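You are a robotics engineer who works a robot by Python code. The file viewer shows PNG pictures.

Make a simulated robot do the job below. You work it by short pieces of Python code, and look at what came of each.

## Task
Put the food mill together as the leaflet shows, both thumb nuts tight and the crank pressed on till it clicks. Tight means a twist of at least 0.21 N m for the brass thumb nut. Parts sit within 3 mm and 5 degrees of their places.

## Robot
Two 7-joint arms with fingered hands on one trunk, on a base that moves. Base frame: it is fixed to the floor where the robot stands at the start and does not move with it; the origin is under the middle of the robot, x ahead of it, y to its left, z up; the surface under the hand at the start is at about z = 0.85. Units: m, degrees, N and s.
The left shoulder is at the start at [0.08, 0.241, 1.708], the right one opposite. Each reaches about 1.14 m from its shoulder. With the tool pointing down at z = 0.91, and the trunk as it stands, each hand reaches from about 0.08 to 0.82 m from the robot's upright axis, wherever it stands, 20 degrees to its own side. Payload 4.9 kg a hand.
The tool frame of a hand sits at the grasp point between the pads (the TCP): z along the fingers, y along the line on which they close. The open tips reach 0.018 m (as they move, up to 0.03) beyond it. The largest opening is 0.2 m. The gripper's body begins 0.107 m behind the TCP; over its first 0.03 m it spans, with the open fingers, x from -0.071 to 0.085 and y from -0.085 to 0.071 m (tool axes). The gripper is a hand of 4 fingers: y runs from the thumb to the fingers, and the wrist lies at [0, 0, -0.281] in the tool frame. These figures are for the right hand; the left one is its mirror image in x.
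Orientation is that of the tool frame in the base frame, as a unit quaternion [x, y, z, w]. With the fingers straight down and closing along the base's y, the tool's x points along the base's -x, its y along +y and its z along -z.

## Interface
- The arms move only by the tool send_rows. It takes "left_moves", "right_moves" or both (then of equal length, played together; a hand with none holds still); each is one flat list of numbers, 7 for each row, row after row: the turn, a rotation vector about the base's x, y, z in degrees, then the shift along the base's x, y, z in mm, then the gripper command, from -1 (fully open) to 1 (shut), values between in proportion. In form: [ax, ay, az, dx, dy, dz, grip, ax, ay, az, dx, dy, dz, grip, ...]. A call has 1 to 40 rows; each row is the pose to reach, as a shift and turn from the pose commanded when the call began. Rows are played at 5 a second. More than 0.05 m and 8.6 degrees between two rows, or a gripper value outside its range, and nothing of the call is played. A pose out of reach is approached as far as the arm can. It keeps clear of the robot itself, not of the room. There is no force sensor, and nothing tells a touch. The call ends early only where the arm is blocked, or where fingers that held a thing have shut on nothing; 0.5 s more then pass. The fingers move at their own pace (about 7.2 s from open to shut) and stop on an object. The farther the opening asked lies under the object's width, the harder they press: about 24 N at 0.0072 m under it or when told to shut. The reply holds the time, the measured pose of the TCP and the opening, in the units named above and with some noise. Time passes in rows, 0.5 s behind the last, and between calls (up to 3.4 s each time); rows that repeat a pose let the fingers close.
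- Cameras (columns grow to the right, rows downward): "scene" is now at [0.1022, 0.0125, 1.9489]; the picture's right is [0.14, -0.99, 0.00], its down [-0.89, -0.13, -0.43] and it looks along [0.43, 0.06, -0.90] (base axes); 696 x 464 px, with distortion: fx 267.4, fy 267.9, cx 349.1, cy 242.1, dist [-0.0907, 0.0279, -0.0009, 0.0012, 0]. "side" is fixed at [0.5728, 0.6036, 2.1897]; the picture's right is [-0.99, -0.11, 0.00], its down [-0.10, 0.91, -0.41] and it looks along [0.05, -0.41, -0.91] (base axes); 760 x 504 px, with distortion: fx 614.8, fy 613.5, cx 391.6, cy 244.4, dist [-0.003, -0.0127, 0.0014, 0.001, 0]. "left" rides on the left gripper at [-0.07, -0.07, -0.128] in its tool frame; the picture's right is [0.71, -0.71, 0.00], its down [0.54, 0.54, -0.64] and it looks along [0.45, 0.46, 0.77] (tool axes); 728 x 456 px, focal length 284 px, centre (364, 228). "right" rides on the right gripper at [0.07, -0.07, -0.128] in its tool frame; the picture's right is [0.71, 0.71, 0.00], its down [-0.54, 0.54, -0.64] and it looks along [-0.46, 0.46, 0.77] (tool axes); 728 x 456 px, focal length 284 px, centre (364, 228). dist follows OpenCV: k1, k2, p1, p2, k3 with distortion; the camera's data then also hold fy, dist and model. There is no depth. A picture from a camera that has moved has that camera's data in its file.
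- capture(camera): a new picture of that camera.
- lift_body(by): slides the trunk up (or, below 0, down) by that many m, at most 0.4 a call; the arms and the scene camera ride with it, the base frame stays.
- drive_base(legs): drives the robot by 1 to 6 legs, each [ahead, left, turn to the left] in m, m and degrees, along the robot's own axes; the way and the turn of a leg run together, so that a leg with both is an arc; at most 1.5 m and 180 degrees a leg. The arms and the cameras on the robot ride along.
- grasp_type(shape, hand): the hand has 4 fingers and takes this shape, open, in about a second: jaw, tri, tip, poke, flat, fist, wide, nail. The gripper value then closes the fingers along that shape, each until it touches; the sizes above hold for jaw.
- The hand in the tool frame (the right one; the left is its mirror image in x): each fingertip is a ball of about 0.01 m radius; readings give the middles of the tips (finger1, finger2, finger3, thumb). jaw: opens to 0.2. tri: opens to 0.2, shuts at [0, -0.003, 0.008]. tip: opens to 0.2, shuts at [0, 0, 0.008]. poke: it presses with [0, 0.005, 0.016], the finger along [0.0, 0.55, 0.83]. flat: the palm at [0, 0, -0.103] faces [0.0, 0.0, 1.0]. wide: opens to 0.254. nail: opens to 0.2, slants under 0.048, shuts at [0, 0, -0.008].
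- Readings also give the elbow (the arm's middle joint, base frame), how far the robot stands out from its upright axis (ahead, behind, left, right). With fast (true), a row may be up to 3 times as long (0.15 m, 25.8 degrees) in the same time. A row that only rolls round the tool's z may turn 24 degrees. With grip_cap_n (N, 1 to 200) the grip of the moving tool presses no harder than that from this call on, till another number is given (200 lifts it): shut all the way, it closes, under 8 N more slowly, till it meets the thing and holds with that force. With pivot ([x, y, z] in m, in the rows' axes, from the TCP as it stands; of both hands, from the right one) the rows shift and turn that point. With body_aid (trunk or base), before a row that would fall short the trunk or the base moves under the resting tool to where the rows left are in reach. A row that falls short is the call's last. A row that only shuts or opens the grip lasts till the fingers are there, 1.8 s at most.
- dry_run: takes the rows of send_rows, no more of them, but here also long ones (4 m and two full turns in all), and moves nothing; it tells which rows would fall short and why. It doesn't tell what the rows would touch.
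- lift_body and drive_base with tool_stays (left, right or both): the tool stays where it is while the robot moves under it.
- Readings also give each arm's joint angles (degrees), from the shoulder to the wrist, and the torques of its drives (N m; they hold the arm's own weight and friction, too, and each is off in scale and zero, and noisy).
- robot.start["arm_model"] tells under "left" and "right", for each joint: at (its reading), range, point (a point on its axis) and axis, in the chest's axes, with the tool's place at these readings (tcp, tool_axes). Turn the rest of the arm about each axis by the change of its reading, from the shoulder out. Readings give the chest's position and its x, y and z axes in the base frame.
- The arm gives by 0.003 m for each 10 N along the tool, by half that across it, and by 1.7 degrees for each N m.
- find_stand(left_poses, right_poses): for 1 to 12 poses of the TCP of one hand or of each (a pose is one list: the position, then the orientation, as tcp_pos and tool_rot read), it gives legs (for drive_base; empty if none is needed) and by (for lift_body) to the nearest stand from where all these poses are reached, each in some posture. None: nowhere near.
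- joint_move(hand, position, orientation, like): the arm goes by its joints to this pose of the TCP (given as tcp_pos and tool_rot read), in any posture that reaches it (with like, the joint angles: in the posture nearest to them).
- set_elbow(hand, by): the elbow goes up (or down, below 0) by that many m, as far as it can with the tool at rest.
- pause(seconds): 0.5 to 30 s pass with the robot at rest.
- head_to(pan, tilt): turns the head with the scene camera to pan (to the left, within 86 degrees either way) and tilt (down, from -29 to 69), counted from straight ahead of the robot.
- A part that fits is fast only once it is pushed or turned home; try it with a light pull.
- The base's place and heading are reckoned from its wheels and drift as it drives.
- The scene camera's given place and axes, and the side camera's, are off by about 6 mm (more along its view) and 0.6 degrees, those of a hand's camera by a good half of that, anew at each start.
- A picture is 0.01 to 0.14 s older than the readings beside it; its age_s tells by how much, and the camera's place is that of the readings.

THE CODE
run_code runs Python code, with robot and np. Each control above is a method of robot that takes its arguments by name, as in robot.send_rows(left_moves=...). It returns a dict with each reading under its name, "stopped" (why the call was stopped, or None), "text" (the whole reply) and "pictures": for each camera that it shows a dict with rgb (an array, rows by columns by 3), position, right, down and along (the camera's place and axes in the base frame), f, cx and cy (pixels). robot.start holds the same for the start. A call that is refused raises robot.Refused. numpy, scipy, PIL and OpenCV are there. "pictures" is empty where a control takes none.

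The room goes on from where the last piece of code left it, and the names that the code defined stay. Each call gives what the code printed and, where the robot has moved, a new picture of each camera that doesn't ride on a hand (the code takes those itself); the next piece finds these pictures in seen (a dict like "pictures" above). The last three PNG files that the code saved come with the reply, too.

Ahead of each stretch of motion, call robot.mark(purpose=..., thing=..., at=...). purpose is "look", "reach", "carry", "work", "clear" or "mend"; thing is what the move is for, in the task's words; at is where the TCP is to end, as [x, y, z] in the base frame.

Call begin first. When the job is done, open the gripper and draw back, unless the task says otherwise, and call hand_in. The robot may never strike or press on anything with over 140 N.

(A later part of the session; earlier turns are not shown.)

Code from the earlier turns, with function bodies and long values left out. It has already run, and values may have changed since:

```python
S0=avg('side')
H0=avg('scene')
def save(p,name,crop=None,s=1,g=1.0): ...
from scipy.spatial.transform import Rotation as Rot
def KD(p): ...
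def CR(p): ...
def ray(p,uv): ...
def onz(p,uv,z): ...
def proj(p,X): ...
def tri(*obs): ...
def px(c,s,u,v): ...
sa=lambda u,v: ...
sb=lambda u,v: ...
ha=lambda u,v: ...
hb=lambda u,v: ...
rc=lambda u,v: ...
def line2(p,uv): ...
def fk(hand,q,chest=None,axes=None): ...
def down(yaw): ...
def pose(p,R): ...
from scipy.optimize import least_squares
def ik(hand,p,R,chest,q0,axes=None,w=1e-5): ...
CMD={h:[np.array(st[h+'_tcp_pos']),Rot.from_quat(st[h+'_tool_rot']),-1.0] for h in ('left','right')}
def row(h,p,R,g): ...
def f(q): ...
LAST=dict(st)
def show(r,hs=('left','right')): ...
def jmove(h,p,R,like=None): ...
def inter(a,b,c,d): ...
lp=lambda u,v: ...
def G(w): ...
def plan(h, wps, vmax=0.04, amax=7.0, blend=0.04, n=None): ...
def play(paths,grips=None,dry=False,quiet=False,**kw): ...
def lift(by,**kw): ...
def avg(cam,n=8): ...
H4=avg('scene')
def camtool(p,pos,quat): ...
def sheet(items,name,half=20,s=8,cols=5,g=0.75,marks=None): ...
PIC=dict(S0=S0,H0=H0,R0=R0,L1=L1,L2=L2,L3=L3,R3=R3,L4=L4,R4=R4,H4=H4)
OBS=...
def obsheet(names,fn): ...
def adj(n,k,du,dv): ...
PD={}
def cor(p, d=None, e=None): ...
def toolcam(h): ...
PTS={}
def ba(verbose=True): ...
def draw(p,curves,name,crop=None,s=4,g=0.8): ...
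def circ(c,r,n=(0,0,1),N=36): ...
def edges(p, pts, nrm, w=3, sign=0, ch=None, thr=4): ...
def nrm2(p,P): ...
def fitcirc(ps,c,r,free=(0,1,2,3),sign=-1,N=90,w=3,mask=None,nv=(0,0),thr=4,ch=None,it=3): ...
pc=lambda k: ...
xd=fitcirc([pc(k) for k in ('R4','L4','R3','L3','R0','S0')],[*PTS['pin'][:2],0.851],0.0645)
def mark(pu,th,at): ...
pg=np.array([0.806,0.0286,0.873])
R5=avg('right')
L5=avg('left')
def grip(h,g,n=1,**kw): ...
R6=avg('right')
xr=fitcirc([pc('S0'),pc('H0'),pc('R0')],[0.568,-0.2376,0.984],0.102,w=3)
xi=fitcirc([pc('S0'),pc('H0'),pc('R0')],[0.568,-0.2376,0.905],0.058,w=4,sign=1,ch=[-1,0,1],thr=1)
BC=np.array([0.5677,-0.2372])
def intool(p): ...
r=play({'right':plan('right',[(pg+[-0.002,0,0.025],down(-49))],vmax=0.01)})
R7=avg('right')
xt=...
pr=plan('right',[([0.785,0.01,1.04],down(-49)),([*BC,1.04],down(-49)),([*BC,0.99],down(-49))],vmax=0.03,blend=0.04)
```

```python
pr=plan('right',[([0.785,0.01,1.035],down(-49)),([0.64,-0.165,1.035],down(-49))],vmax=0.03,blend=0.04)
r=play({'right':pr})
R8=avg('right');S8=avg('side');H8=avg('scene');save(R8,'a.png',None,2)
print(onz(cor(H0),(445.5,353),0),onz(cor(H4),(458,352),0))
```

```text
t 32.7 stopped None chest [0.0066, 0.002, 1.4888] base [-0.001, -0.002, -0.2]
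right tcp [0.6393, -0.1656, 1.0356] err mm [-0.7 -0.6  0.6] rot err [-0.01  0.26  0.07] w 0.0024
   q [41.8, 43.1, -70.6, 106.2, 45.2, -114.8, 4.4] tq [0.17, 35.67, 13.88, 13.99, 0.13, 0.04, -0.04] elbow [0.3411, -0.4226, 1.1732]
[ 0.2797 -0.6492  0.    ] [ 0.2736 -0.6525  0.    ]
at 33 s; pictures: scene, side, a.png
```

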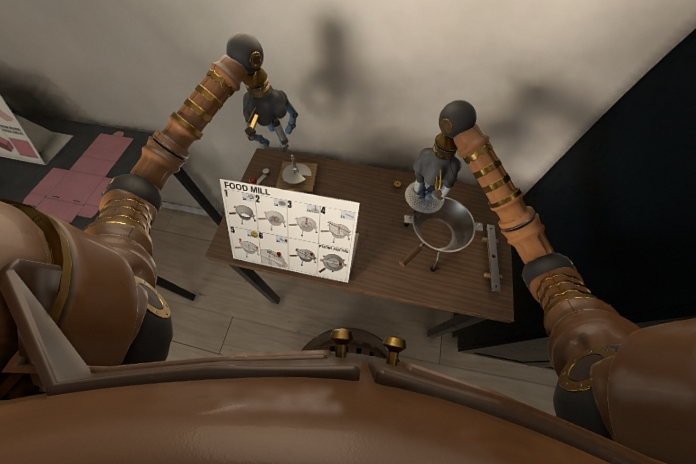

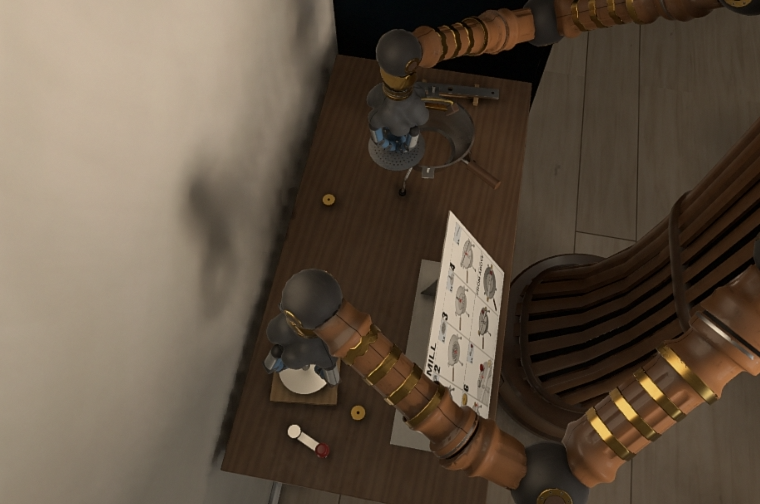

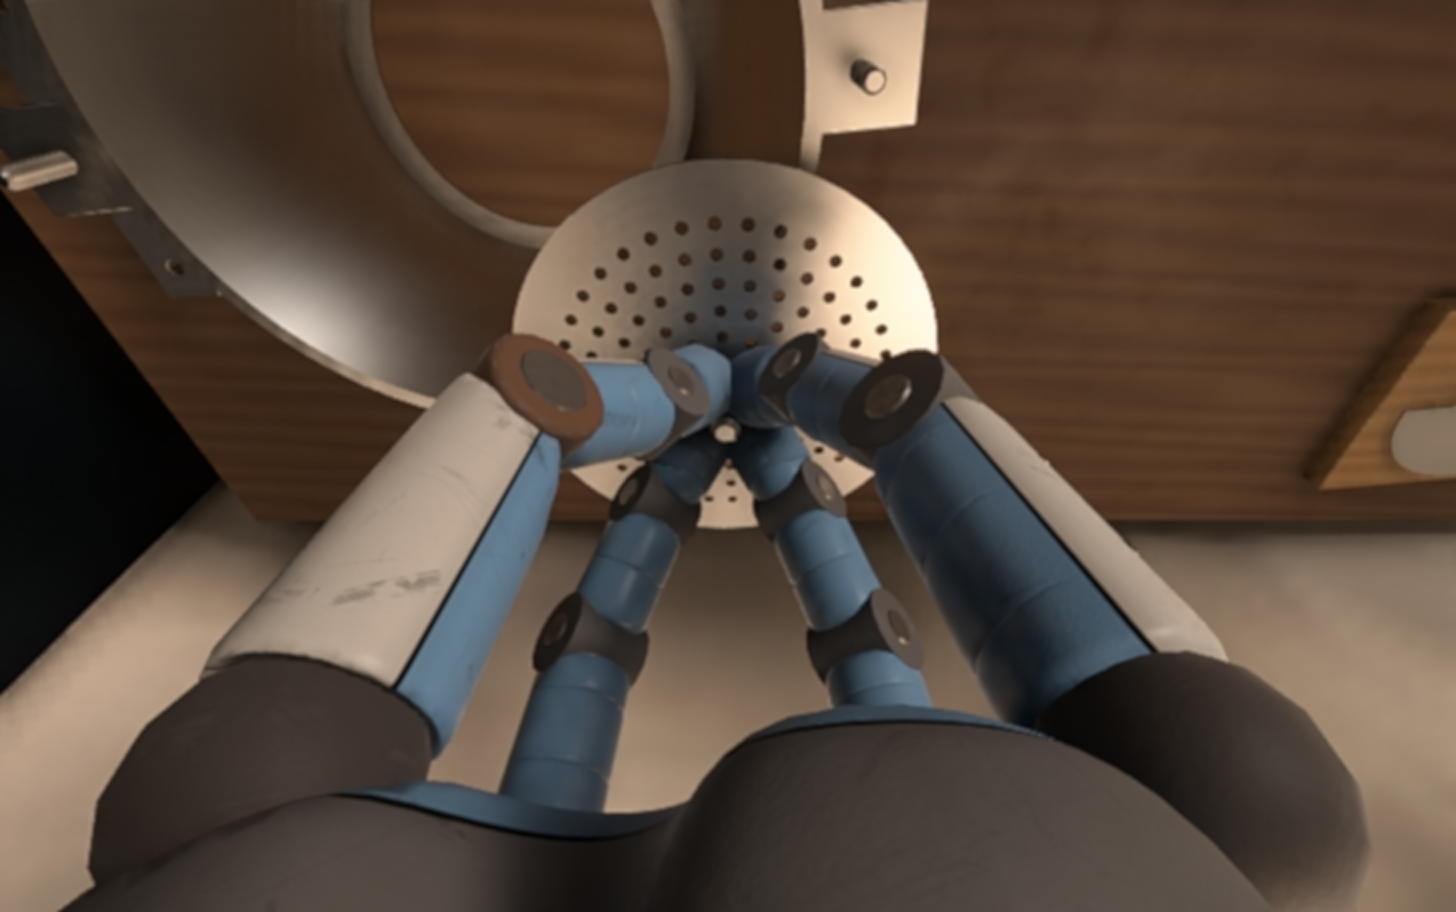

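```python
xi=fitcirc([pc('S0'),pc('H0'),pc('R0'),R8,H8],xi[:3],0.054,w=3,sign=1,ch=[-1,0,1],thr=1)
xi8=fitcirc([R8],xi[:3],xi[3],free=(0,1),w=3,sign=1,ch=[-1,0,1],thr=1)
print(onz(cor(R8),(437,40),1.0014))
off=down(-49).apply(xt[:3]);print(off)
tg=np.r_[BC-off[:2]+[0.0007,0.0003],0.945]
r=play({'right':plan('right',[([*tg[:2],1.03],down(-49)),(tg,down(-49))],vmax=0.02,blend=0.03)})
R9=avg('right');S9=avg('side');H9=avg('scene');save(R9,'a.png',None,2)
xr9=fitcirc([R9],xr[:3],xr[3],free=(0,1),w=8)
xd9=fitcirc([R9],tg+off,0.0642,free=(0,1,2),w=5)
```

```text
circ [ 0.5677 -0.2374  0.9047  0.0543  0.      0.    ] n [90, 90, 12, 45, 90] mad 0.2
  circ [ 0.5673 -0.2375  0.9047  0.0543  0.      0.    ] n [46] mad 0.31
[ 0.5653 -0.1248  1.0014]
[ 0.0012 -0.0011 -0.0219]
STOP clock: 34.7
left_tcp_pos: [0.745, 0.334, 1.1099]
left_tool_rot: [0.935, 0.348, 0.064, 0.024]
left_width: 0.0598
left_shape: jaw
left_fingertips: [[-0.0389, 0.0004, 0.0083], [0.0002, 0.0398, 0.0073], [0.0394, -0.0004, 0.0076], [0.0002, -0.0399, 0.0078]]
left_joint angles: [51.7, 58.7, -70.2, 96.5, 54.3, -103.5, -17.0]
left_joint torques: [1.66, 21.96, 15.14, 11.07, -0.01, 0.02, 0.24]
left_elbow: [0.35, 0.5229, 1.2678]
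right_tcp_pos: [0.5752, -0.2272, 1.0252]
right_tool_rot: [0.415, 0.91, -0.001, -0.001]
right_width: 0.0028
right_shape: jaw
right_fingertips: [[0.0092, 0.0022, 0.0083], [-0.0004, 0.0106, 0.008], [-0.011, 0.0011, 0.0086], [0.0007, -0.0101, 0.0068]]
right_joint angles: [59.5, 55.2, -91.7, 117.0, 57.5, -103.7, 12.9]
right_joint torques: [0.55, 32.95, 16.38, 11.15, 0.31, 0.0, -0.11]
right_elbow: [0.3036, -0.5355, 1.2319]
right joints allow a turn about the tool's z of: [170.0, -200.0]
trunk travel left (down, up): [-0.506, 0.334]
robot x, y, heading: [-0.001, -0.0021, -0.2]
stands out: [0.814, 0.3, 0.616, 0.625]
chest position: [0.0064, 0.0005, 1.4884]
chest axes: [[1.0, -0.0003, -0.0047], [0.0003, 1.0, -0.0002], [0.0047, 0.0002, 1.0]]
head pan, tilt: [8.1, 64.0]
stopped in row 8 (right hand): the arm was blocked; the commanded pose is now the measured one
t 34.7 stopped stopped in row 8 (right hand): the arm was blocked; the commanded pose is now the measured one chest [0.0064, 0.0005, 1.4884] base [-0.001, -0.0021, -0.2]
right tcp [0.5752, -0.2272, 1.0252] err mm [ 8.   8.6 80.2] rot err [-0.06  0.15 -0.03] w 0.0028
   q [59.5, 55.2, -91.7, 117.0, 57.5, -103.7, 12.9] tq [0.55, 32.95, 16.38, 11.15, 0.31, 0.0, -0.11] elbow [0.3036, -0.5355, 1.2319]
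  circ [ 0.5679 -0.2395  0.9847  0.1036  0.      0.    ] n [32] mad 0.21
  circ [ 0.5683 -0.2368  0.9202  0.0642  0.      0.    ] n [41] mad 0.75
at 35 s; pictures: scene, side, a.png
```

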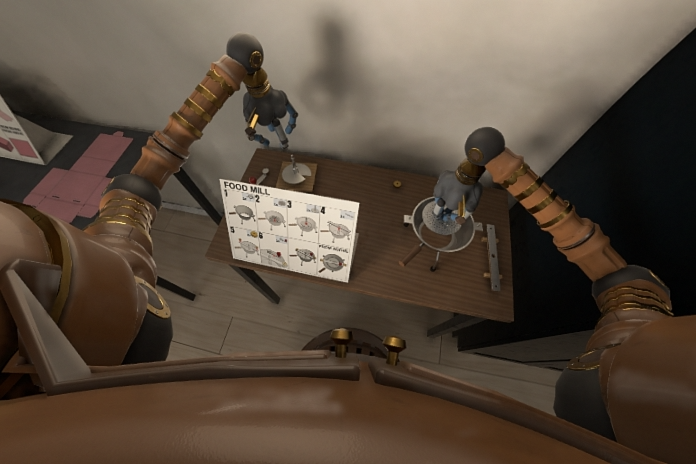

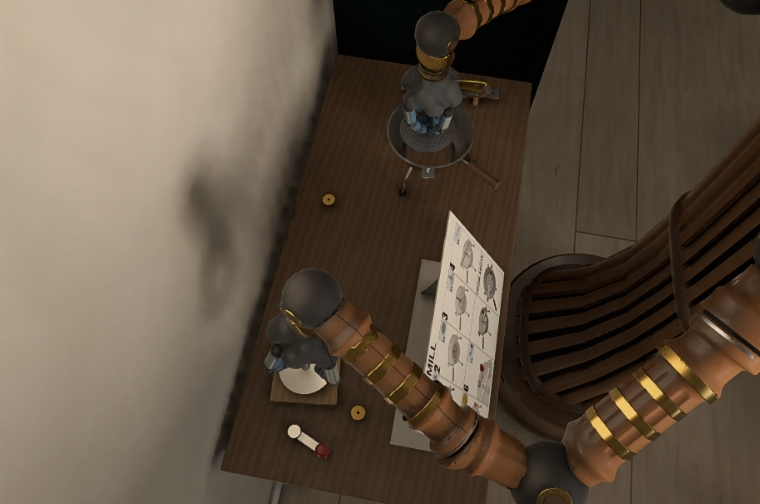

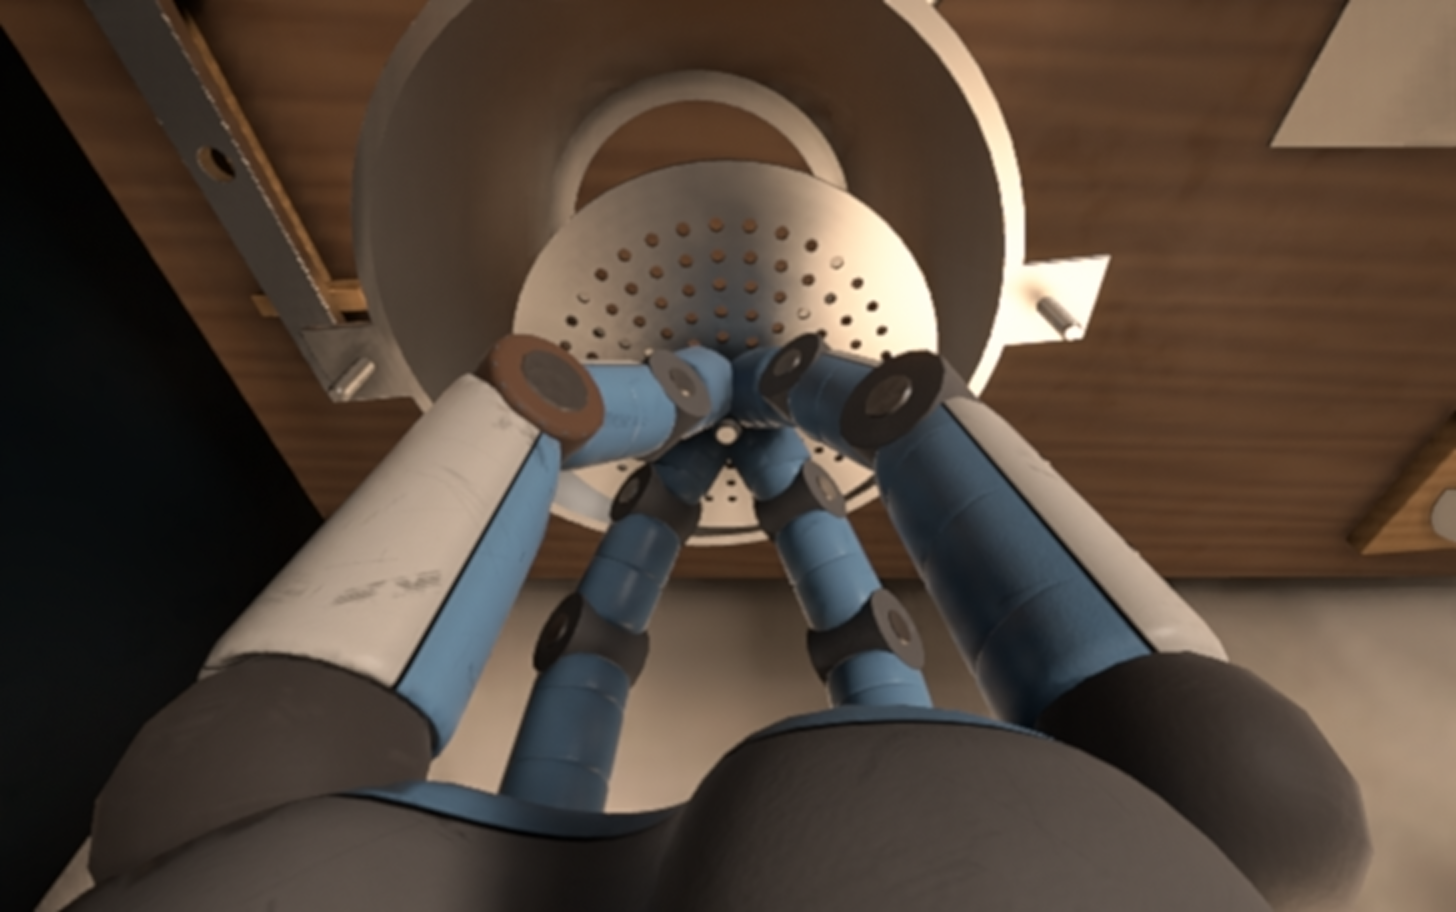

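```python
CMD['right'][0]=np.array(LAST['right_tcp_pos']);CMD['right'][1]=Rot.from_quat(LAST['right_tool_rot'])
for a in [px((400,0),2.5,470,826),px((400,0),2.5,735,791)]:
    o1,d1=line2(cor(H0),a);o2,d2=line2(cor(S0),px((300,0),3,765,110))
    t=np.linalg.solve(np.array([d1,-d2]).T,o2-o1);print('cabinet front corner',o1+t[0]*d1)
def ik6(h,p,R,ch,j6,q0):
    def f(q):
        t,Rt,_=fk(h,q,ch);return np.r_[t-p,0.3*Rot.from_matrix(Rt@R.as_matrix().T).as_rotvec(),2e-4*(q[5]-j6)]
    s=least_squares(f,q0,max_nfev=80);return s.x,fk(h,s.x,ch)[2][3]
for cz in (1.54,1.60,1.67,1.72):
    print('chest z',cz)
    for n,p in [('bowl',[*BC,0.93]),('over',[*BC,1.03]),('over hi',[*BC,1.07]),('bar',[0.53,-0.45,0.88]),('bar up',[0.53,-0.45,1.06]),('nutR',[0.571,-0.35,1.03]),('nutL',[0.565,-0.125,1.03])]:
        q,el=ik6('right',np.array(p),down(-49),np.array([0.007,0,cz]),-102,np.array([55,35,-80,105,35,-102,0.]));print('   ',n,q.round(0),el.round(2))
```

```text
cabinet front corner [ 0.2655 -0.6122]
cabinet front corner [ 0.2648 -0.6151]
chest z 1.54
    bowl [  67.   32.  -92.  105.   33. -102.   -8.] [ 0.21 -0.44  1.16]
    over [  62.   50.  -95.  114.   51. -102.    8.] [ 0.28 -0.53  1.25]
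    over hi [  61.   56.  -94.  117.   58. -102.   12.] [ 0.3  -0.54  1.29]
    bar [  89.   17.  -78.   99.   16. -102.  -49.] [ 0.12 -0.38  1.11]
    bar up [  86.   54.  -93.  115.   56. -102.  -14.] [ 0.15 -0.6   1.28]
    nutR [  74.   50.  -93.  112.   51. -102.   -6.] [ 0.22 -0.56  1.25]
    nutL [  48.   50.  -93.  112.   51. -102.   20.] [ 0.34 -0.47  1.25]
chest z 1.6
    bowl [  63.   12.  -73.   99.   11. -102.  -29.] [ 0.16 -0.32  1.16]
    over [  65.   40.  -94.  109.   41. -102.   -0.] [ 0.24 -0.48  1.26]
    over hi [  63.   47.  -95.  112.   48. -102.    6.] [ 0.26 -0.51  1.29]
    bar [ 27.   5.  -2.  91.  -0. -96. -66.] [ 0.15 -0.28  1.16]
    bar up [  88.   45.  -94.  110.   46. -102.  -22.] [ 0.13 -0.56  1.28]
    nutR [  76.   40.  -92.  107.   41. -102.  -14.] [ 0.19 -0.51  1.26]
    nutL [  50.   40.  -92.  107.   41. -102.   12.] [ 0.3  -0.44  1.26]
chest z 1.67
    bowl [  0.   4.  -1.  89.  -0. -93. -40.] [ 0.15 -0.24  1.23]
    over [  68.   24.  -88.  102.   24. -102.  -16.] [ 0.19 -0.4   1.26]
    over hi [  67.   34.  -93.  106.   35. -102.   -6.] [ 0.22 -0.45  1.3 ]
    bar [ 26.   6.  -2.  80.  -0. -86. -66.] [ 0.16 -0.28  1.23]
    bar up [  91.   32.  -90.  104.   32. -102.  -34.] [ 0.12 -0.48  1.29]
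    nutR [  77.   23.  -83.  100.   24. -102.  -30.] [ 0.16 -0.41  1.26]
    nutL [  52.   23.  -84.  100.   24. -102.   -4.] [ 0.23 -0.36  1.26]
chest z 1.72
    bowl [  0.   5.  -1.  82.  -0. -86. -40.] [ 0.16 -0.24  1.28]
    over [  23.    4.  -25.   96.    2. -100.  -38.] [ 0.15 -0.25  1.28]
    over hi [  68.   21.  -86.  101.   21. -102.  -19.] [ 0.18 -0.38  1.3 ]
    bar [ 26.   7.  -2.  71.   0. -79. -66.] [ 0.17 -0.28  1.28]
    bar up [  89.   17.  -78.   99.   16. -102.  -49.] [ 0.12 -0.38  1.29]
    nutR [  16.    6.   -4.   94.    0. -100.  -53.] [ 0.17 -0.26  1.28]
    nutL [  18.    7.  -35.   94.    4. -100.  -24.] [ 0.17 -0.25  1.28]
at 35 s; pictures: none, as the robot has not moved
```

```python
mark('mend','sieve disc',CMD['right'][0])
r=robot.set_elbow(hand='right',by=-0.05);show(r,['right']);print(r['stands out'])
if not r['stopped'] and r['right_elbow'][1]>-0.51:
    r=lift(0.19,tool_stays='both');print(r['stands out'])
R10=avg('right');save(R10,'a.png',None,1.5)
xt=fitcirc([intool(R10)],[0,0,0.0205],0.0642,free=(0,1,2),w=5)
```

```text
t 35.9 stopped None chest [0.0062, 0.0007, 1.4888] base [-0.001, -0.002, -0.2]
right tcp [0.5746, -0.2272, 1.0249] err mm [-0.6  0.  -0.3] rot err [0.  0.  0.1] w 0.0033
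   q [59.2, 46.7, -85.6, 116.9, 51.0, -111.0, 7.3] tq [-0.17, 31.1, 14.29, 13.53, 0.05, 0.01, -0.04] elbow [0.2828, -0.498, 1.1859]
[0.814, 0.3, 0.616, 0.591]
t 39.4 stopped None chest [0.0064, 0.0007, 1.6779] base [-0.001, -0.002, -0.2]
left tcp [0.7459, 0.3335, 1.1095] err mm [ 0.9 -1.5 -0.5] rot err [ 0.    0.16 -0.17] w 0.0598
   q [53.2, 48.3, -79.6, 85.0, 43.8, -87.2, -23.1] tq [1.02, 19.53, 14.35, 13.23, -0.02, -0.06, 0.16] elbow [0.3154, 0.4869, 1.3857]
right tcp [0.5749, -0.2271, 1.0246] err mm [-0.3  0.1 -0.6] rot err [ 0.22 -0.35  0.26] w 0.0033
   q [64.8, 39.3, -100.4, 100.8, 38.3, -91.5, -1.0] tq [0.44, 26.26, 13.6, 16.27, 0.25, 0.06, -0.07] elbow [0.2338, -0.4744, 1.3267]
[0.814, 0.3, 0.58, 0.567]
  circ [-0.0019  0.0012  0.0225  0.0642  0.      0.    ] n [57] mad 0.55
at 39 s; pictures: scene, side, a.png
```

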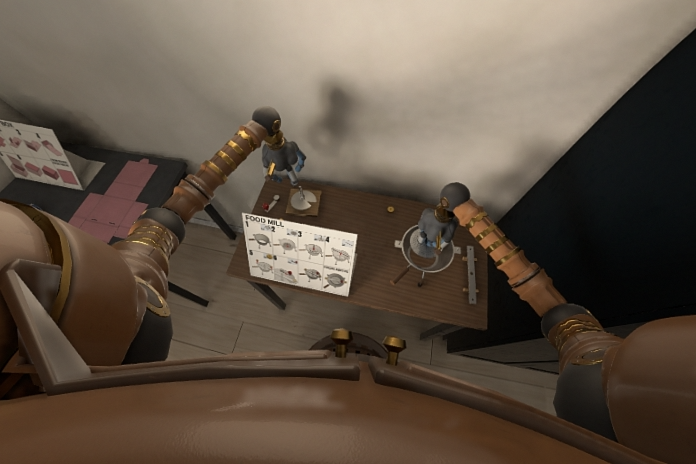

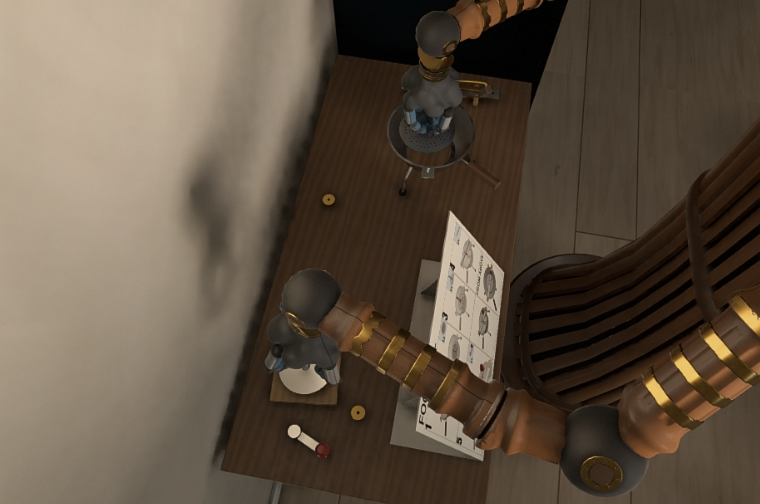

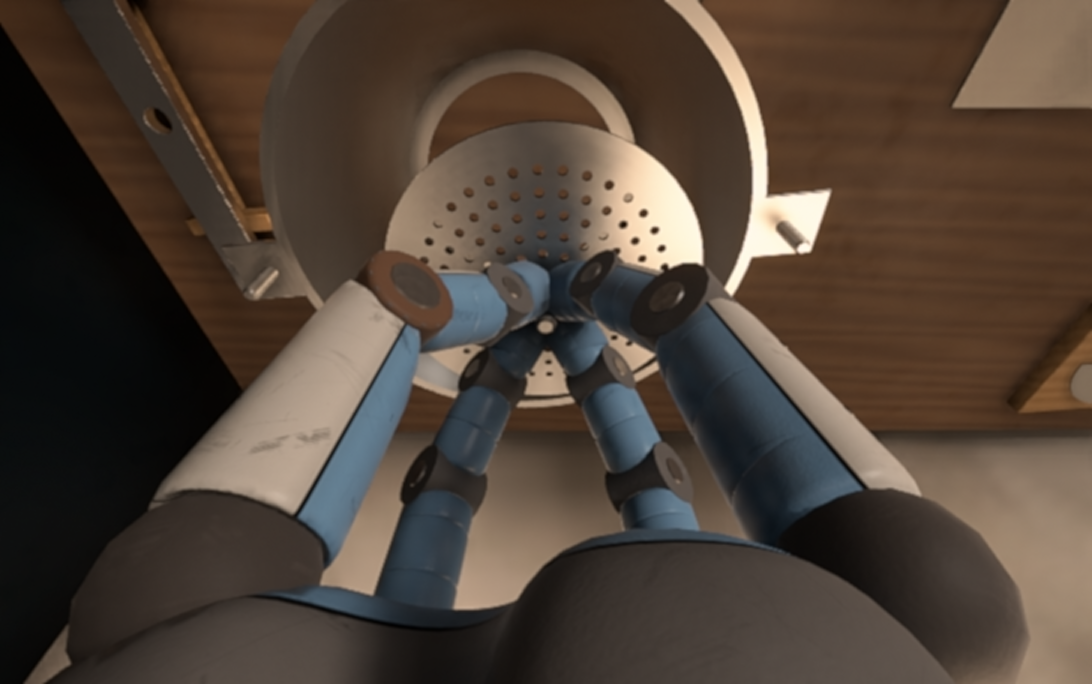

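```python
_play=play
def play(paths,grips=None,dry=False,**kw):
    r=_play(paths,grips,dry,**kw)
    if not dry and r['stopped']:
        for h in paths: CMD[h][0]=np.array(r[h+'_tcp_pos']);CMD[h][1]=Rot.from_quat(r[h+'_tool_rot'])
        raise RuntimeError('stopped: '+str(r['stopped']))
    if not dry and not kw.get('quiet'): print('   stands out',r['stands out'])
    return r
r=robot.set_elbow(hand='right',by=-0.07);show(r,['right']);print(r['stands out'])
mark('carry','sieve disc',[*BC,0.928])
tg=np.array([0.5667,-0.2364,0.942])
r=play({'right':plan('right',[([*tg[:2],0.995],down(-49)),(tg,down(-49))],vmax=0.015,blend=0.02)})
R11=avg('right');S11=avg('side');H11=avg('scene');save(R11,'a.png',None,2)
off=down(-49).apply(xt[:3])
xr9=fitcirc([R11],xr[:3],xr[3],free=(0,1),w=8)
xd9=fitcirc([R11],tg+off,0.0642,free=(0,1,2),w=4)
```

```text
t 41.1 stopped None chest [0.0062, 0.0011, 1.6783] base [-0.001, -0.002, -0.2]
right tcp [0.5751, -0.2268, 1.025] err mm [-0.1  0.4 -0.2] rot err [ 0.22 -0.35  0.26] w 0.0033
   q [66.3, 20.8, -84.8, 100.7, 21.1, -101.4, -18.4] tq [0.13, 19.2, 8.21, 19.52, 0.02, 0.11, -0.01] elbow [0.1815, -0.3737, 1.2631]
[0.814, 0.3, 0.581, 0.454]
t 43.4 stopped None chest [0.007, 0.0023, 1.6785] base [-0.001, -0.002, -0.2]
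right tcp [0.568, -0.2367, 0.9439] err mm [ 1.3 -0.3  1.9] rot err [ 0.16 -0.2   0.23] w 0.0033
   q [70.8, 17.8, -88.8, 91.5, 17.7, -91.3, -22.6] tq [1.15, 15.43, 7.37, 19.74, 0.02, 0.04, -0.08] elbow [0.1635, -0.3581, 1.2545]
   stands out [0.814, 0.3, 0.581, 0.436]
  circ [ 0.5675 -0.2391  0.9847  0.1036  0.      0.    ] n [31] mad 0.45
  circ [ 0.5692 -0.2369  0.9216  0.0642  0.      0.    ] n [56] mad 0.32
at 43 s; pictures: scene, side, a.png
```

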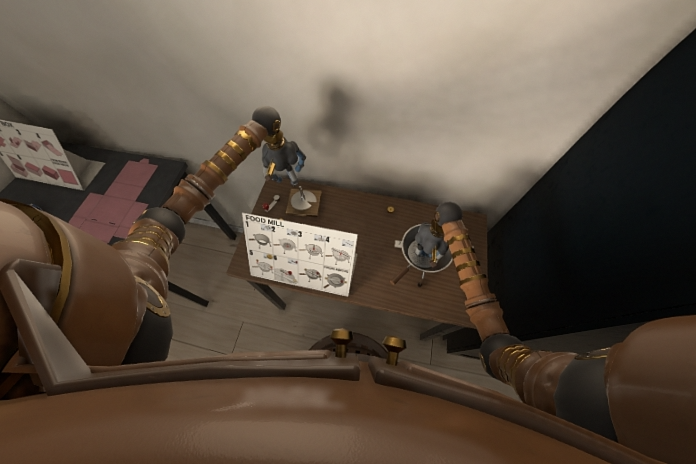

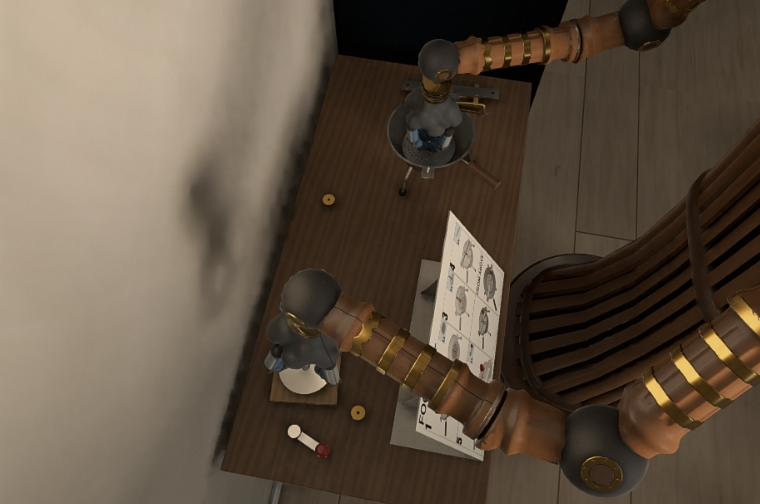

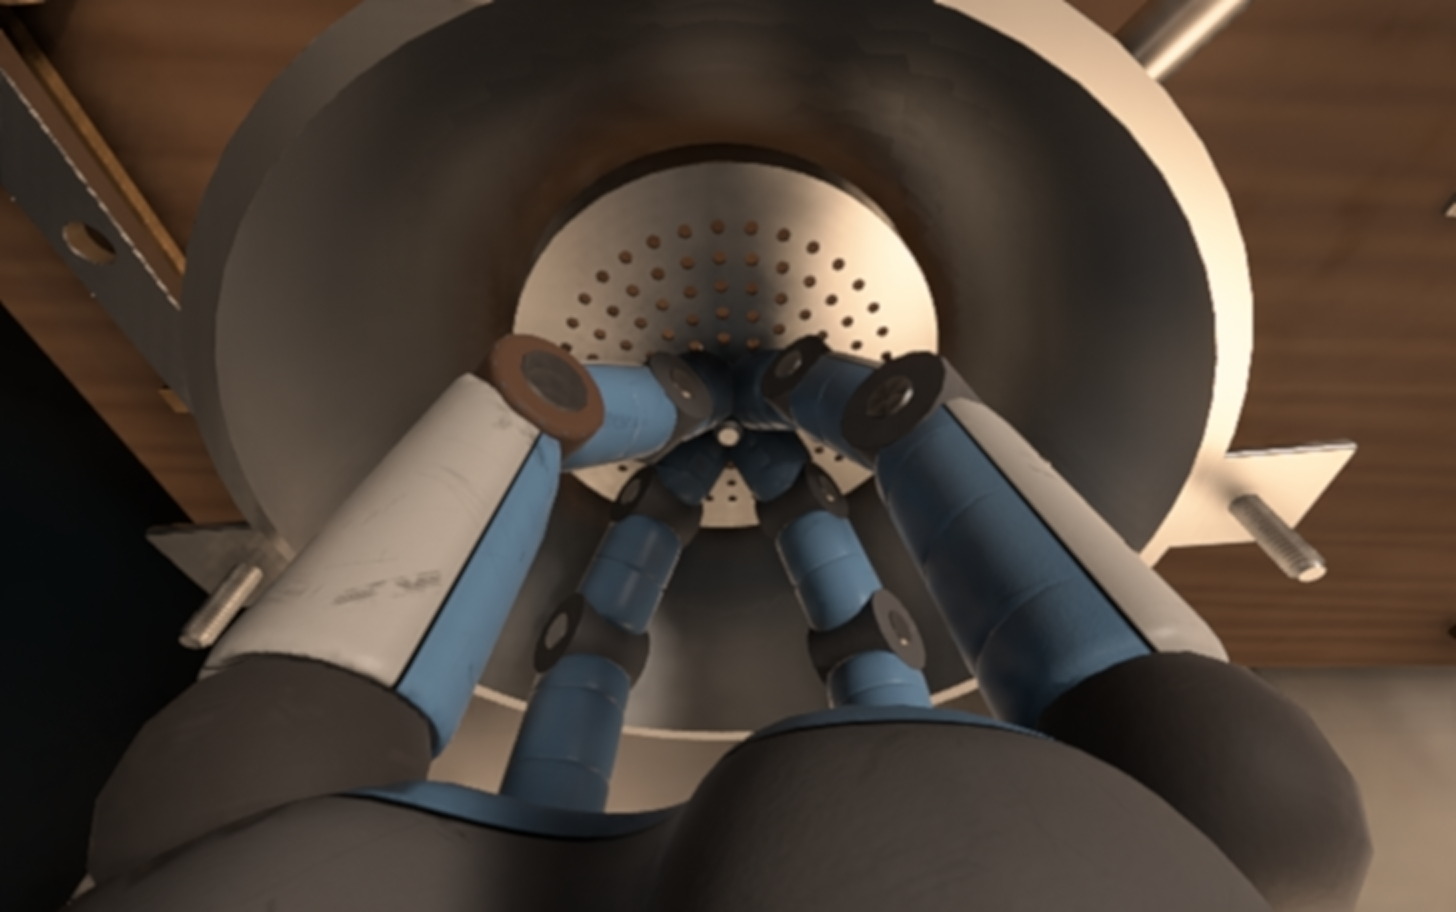

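```python
PIC.update(R8=R8,R9=R9,R11=R11,R5=R5,H8=H8)
h2=lambda u,v:px((0,0),2,u,v)
OBS['studL'].update(R8=h2(874,80),R9=h2(1073,333),R11=h2(1313,574))
OBS['studR'].update(R9=h2(336,396),R11=h2(189,642))
OBS['tab1'].update(R8=h2(916,124))
OBS['tab2'].update(R9=h2(1110,256),R11=h2(1356,445))
OBS['tab3']=dict(R8=h2(67,217),R9=h2(339,403))
OBS['tab4']=dict(R9=h2(297,333),R11=h2(146,536))
OBS['b1'].update(R8=h2(1320,490),R9=h2(1362,554))
OBS['pin'].update(R5=px((230,70),4,527,580))
OBS['barC']=dict(S0=sa(562,170)[1],R9=h2(215,163),R11=h2(88,242),H8=(492.5,256))
sheet([(PIC[k],uv,f'{n} {k}') for n in ['studL','studR','tab1','tab2','tab3','tab4','b1','barC'] for k,uv in OBS[n].items() if k in('R8','R9','R11','H8') or n in('studR','barC')],'a.png',half=14,s=8,cols=6)
```

```text
at 43 s; pictures: a.png
```

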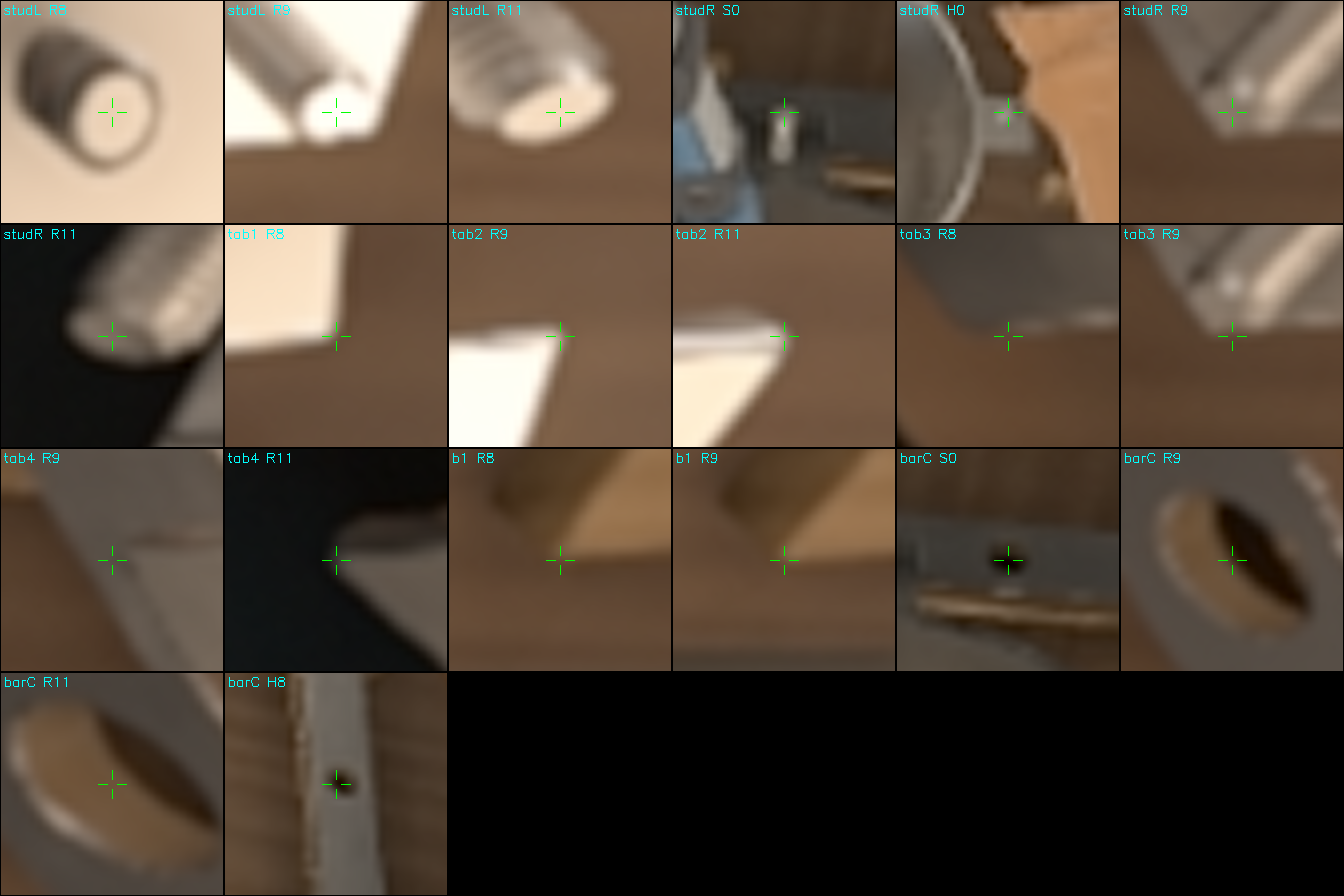

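```python
for a in [('studL','R8',0,.3),('studL','R11',-.7,0),('studR','R9',.4,.2),('studR','R11',-.4,0),('tab2','R9',.4,-.6),('tab2','R11',.7,.6),('tab4','R9',1.3,-1.6),('tab4','R11',-1,0),('barC','R9',0,.3),('barC','R11',0,.3),('barC','H8',.4,0),('barC','S0',0,-.4),('b1','R8',-1,0),('b1','R9',-.7,.2),('tab1','R8',-.2,.2)]: adj(*a)
del OBS['tab3']
ba(['studL','studR','tab1','tab2','tab4','barC','b1','pin','shaft','nut1','hub'])
BC=(PTS['studL']+PTS['studR'])[:2]/2;print('BC',BC,'span',np.linalg.norm(PTS['studL']-PTS['studR']),PD['R11'].round(2))
xi=fitcirc([pc(k) for k in ('S0','H0','R0','R8','R9','H8')],xi[:3],0.054,w=3,sign=1,ch=[-1,0,1],thr=1)
xd9=fitcirc([pc('R11')],xd9[:3],0.0642,free=(0,1,2),w=3)
xd9b=fitcirc([pc('R11')],xd9[:3],0.0642,free=(0,1,2,4,5),w=3)
```

```text
left [ 0.04  0.02 -5.03  0.1  -0.16 -0.34] sd [0.54 0.54 1.16 0.12 0.12 0.1 ]
right [-0.06  2.18  3.02 -0.11  0.12  0.14] sd [0.47 0.49 0.98 0.1  0.1  0.09]
scene [-0.35  0.15 -3.05 -0.27  0.46 -0.15] sd [2.98 2.79 2.08 0.16 0.16 0.12]
side [-1.42  1.28 13.52  0.13  0.41  0.08] sd [3.5  2.99 2.18 0.13 0.14 0.1 ]
nut1 [ 0.7964 -0.0936  0.8663] [0.9 0.7 1.4] {'S0': 0.0, 'H0': 0.3, 'R0': 0.2, 'R3': 0.3, 'L3': 0.2, 'L2': 0.5, 'H4': 0.2}
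pin [0.8056 0.0279 0.8742] [0.9 0.5 1.4] {'S0': 0.2, 'R4': 0.1, 'L4': 0.1, 'R3': 0.2, 'L3': 0.6, 'R5': 0.1}
shaft [0.7823 0.3158 0.9797] [0.9 0.6 1.1] {'S0': 0.7, 'R0': 0.4, 'L4': 0.3, 'R3': 0.2, 'L3': 0.5, 'L2': 0.2}
hub [0.7841 0.4502 0.8696] [1.1 0.9 1.5] {'S0': 0.4, 'H0': 0.3, 'R0': 0.4, 'L4': 0.2, 'R3': 0.2, 'L3': 0.3, 'L2': 0.2}
b1 [0.8542 0.2454 0.8662] [1.  0.7 1.3] {'S0': 0.1, 'H0': 0.3, 'R0': 0.5, 'R3': 0.4, 'L3': 0.2, 'L2': 0.1, 'R4': 0.2, 'R8': 0.1, 'R9': 0.1}
tab1 [ 0.5782 -0.1095  0.9854] [0.7 0.5 1.3] {'S0': 0.5, 'H0': 0.0, 'R0': 0.2, 'R8': 0.2}
tab2 [ 0.5507 -0.1102  0.9836] [0.7 0.5 1. ] {'S0': 0.6, 'H0': 0.0, 'R0': 0.4, 'R9': 0.3, 'R11': 0.2}
studL [ 0.565  -0.1257  1.0032] [0.6 0.5 1. ] {'S0': 0.1, 'H0': 0.3, 'R0': 0.5, 'R8': 0.2, 'R9': 0.4, 'R11': 0.2}
studR [ 0.5713 -0.3517  1.0031] [1.  1.  1.2] {'S0': 0.3, 'H0': 0.6, 'R9': 0.6, 'R11': 0.4}
tab4 [ 0.5573 -0.3663  0.9845] [1.  1.4 1.4] {'R9': 0.7, 'R11': 0.4}
barC [ 0.5274 -0.4581  0.8687] [1.  2.5 2.8] {'S0': 0.1, 'R9': 0.1, 'R11': 0.0, 'H8': 0.1}
BC [ 0.5682 -0.2387] span 0.22609601535567125 [-0.    0.11 -0.29  0.01 -0.01  0.01]
  circ [ 0.5674 -0.2386  0.905   0.054   0.      0.    ] n [90, 90, 12, 46, 42, 90] mad 0.32
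  circ [ 0.5691 -0.2368  0.9212  0.0642  0.      0.    ] n [56] mad 0.39
  circ [ 0.5688 -0.2368  0.9218  0.0642  0.0152  0.0199] n [58] mad 0.1
at 43 s; pictures: none, as the robot has not moved
```

```python
BC=np.array([0.5679,-0.2387])
tg=CMD['right'][0]+[-0.0009,-0.0019,-0.016]
r=play({'right':plan('right',[(tg+[0,0,0.010],down(-49)),(tg,down(-49))],vmax=0.004,blend=0.003)})
R12=avg('right');save(R12,'a.png',None,2)
x=fitcirc([R12],[*BC,0.907],0.0642,free=(0,1,2,4,5),w=3)
print(onz(cor(R12),h2(1369,607),1.0032))
```

```text
t 45.3 stopped None chest [0.0068, 0.0023, 1.6786] base [-0.001, -0.002, -0.2]
right tcp [0.5644, -0.237, 0.9285] err mm [-1.4  1.3  2.5] rot err [ 0.16 -0.2   0.07] w 0.0032
   q [71.2, 17.3, -89.2, 89.5, 17.3, -89.2, -23.2] tq [1.06, 14.61, 6.94, 18.34, 0.13, 0.0, -0.09] elbow [0.1616, -0.3556, 1.2499]
   stands out [0.814, 0.3, 0.581, 0.433]
  circ [ 0.5677 -0.2377  0.9062  0.0642  0.0069 -0.0012] n [51] mad 0.2
[ 0.5504 -0.137   1.0032]
at 45 s; pictures: scene, side, a.png
```

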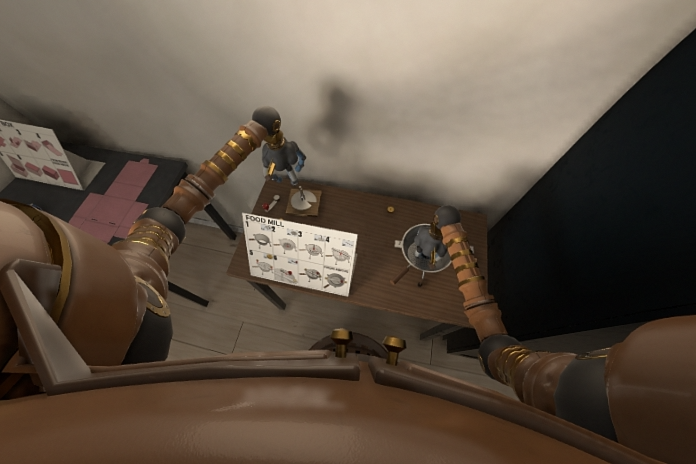

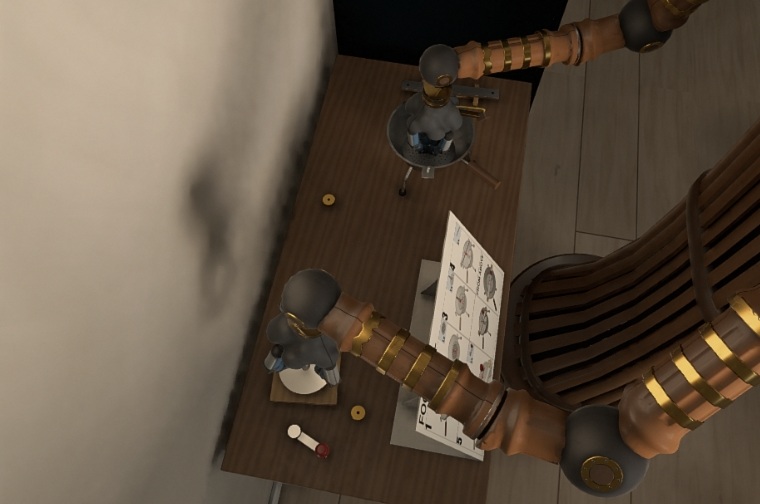

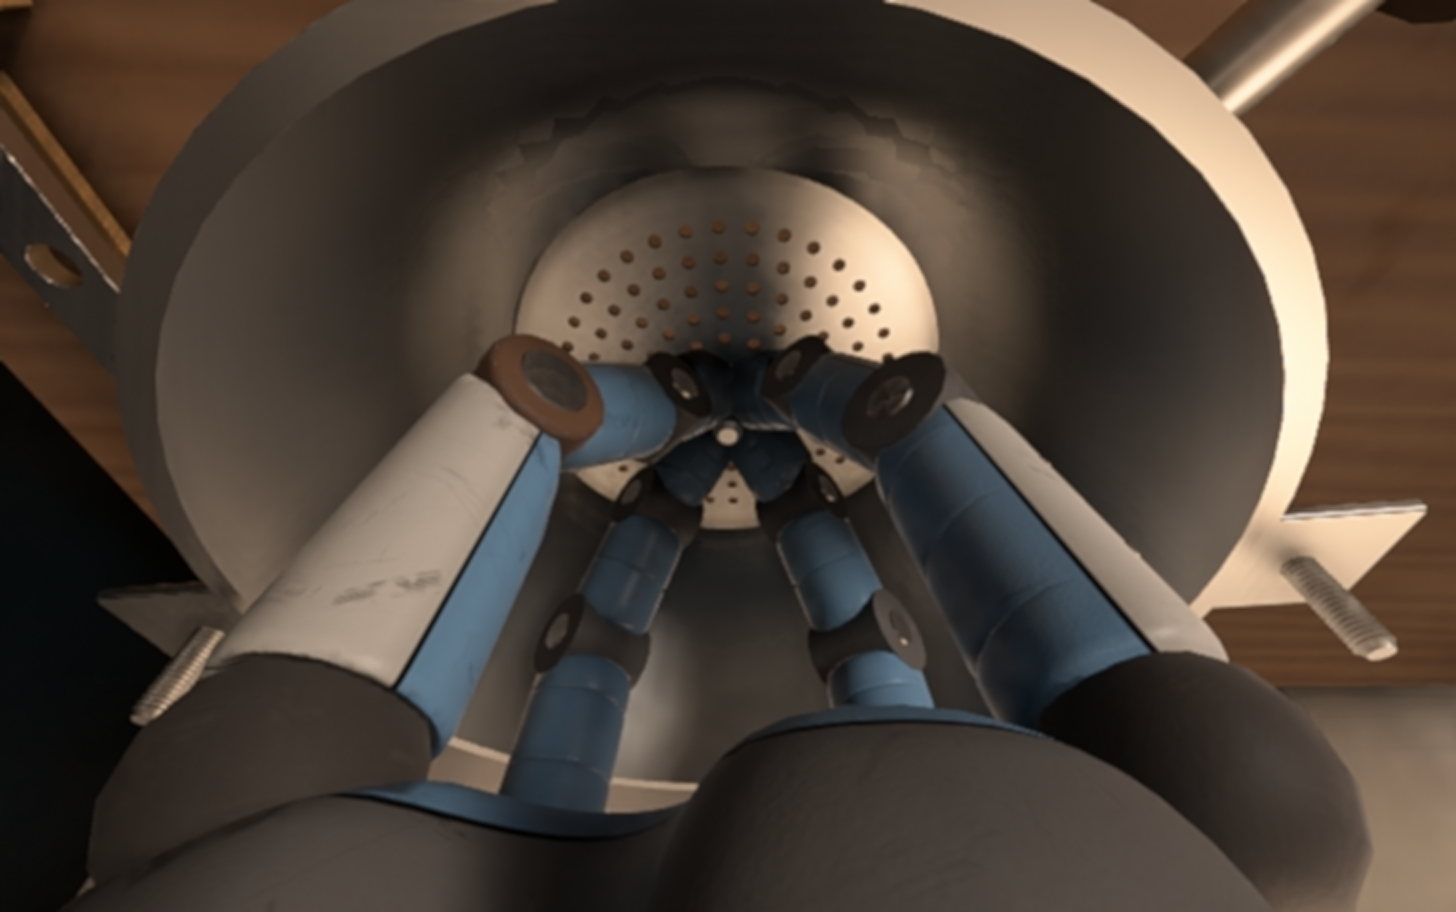

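```python
tg=CMD['right'][0]+[0,0,-0.002]
r=play({'right':plan('right',[(tg,down(-49))],vmax=0.004)})
R12b=avg('right',3);x=fitcirc([R12b],[*BC,0.906],0.0642,free=(0,1,2,4,5),w=3)
mark('clear','sieve disc',[*BC,1.06])
r=grip('right',G(0.026))
R13=avg('right');save(R13,'a.png',(230,60,500,320),4)
x=fitcirc([R13],[*BC,0.906],0.0642,free=(0,1,2,4,5),w=3)
print(R12['position'],R12b['position'],R13['position'])
```

```text
t 46.2 stopped None chest [0.0058, 0.0006, 1.6792] base [-0.001, -0.002, -0.2]
right tcp [0.565, -0.2373, 0.9284] err mm [-0.8  1.   4.4] rot err [ 0.16 -0.2   0.07] w 0.0033
   q [70.7, 17.4, -88.8, 89.2, 17.5, -89.1, -23.2] tq [0.69, 16.3, 7.22, 14.39, -0.45, 0.38, -0.02] elbow [0.1622, -0.3528, 1.2501]
   stands out [0.813, 0.3, 0.581, 0.433]
  circ [ 0.5679 -0.2376  0.906   0.0642  0.0012  0.0054] n [51] mad 0.1
t 48.4 stopped None chest [0.0062, 0.0012, 1.6791] base [-0.001, -0.002, -0.2]
right tcp [0.5655, -0.2383, 0.9239] err mm [-0.3  0.  -0.1] rot err [ 0.06 -0.15  0.07] w 0.0266
   q [70.8, 17.3, -89.0, 89.0, 17.3, -88.9, -23.2] tq [0.18, 15.29, 7.15, 18.06, 0.18, 0.13, -0.04] elbow [0.1648, -0.3536, 1.2501]
   stands out [0.814, 0.3, 0.581, 0.433]
   tips [[0.0142, 0.0007, 0.0034], [0.0002, 0.0142, 0.003], [-0.014, 0.0, 0.0027], [0.0004, -0.0156, 0.0057]]
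  circ [ 0.5673 -0.2369  0.9062  0.0642  0.0241  0.0027] n [49] mad 0.26
[ 0.4653 -0.2308  1.0555] [ 0.4658 -0.231   1.0554] [ 0.4657 -0.2301  1.0523]
at 48 s; pictures: scene, side, a.png
```

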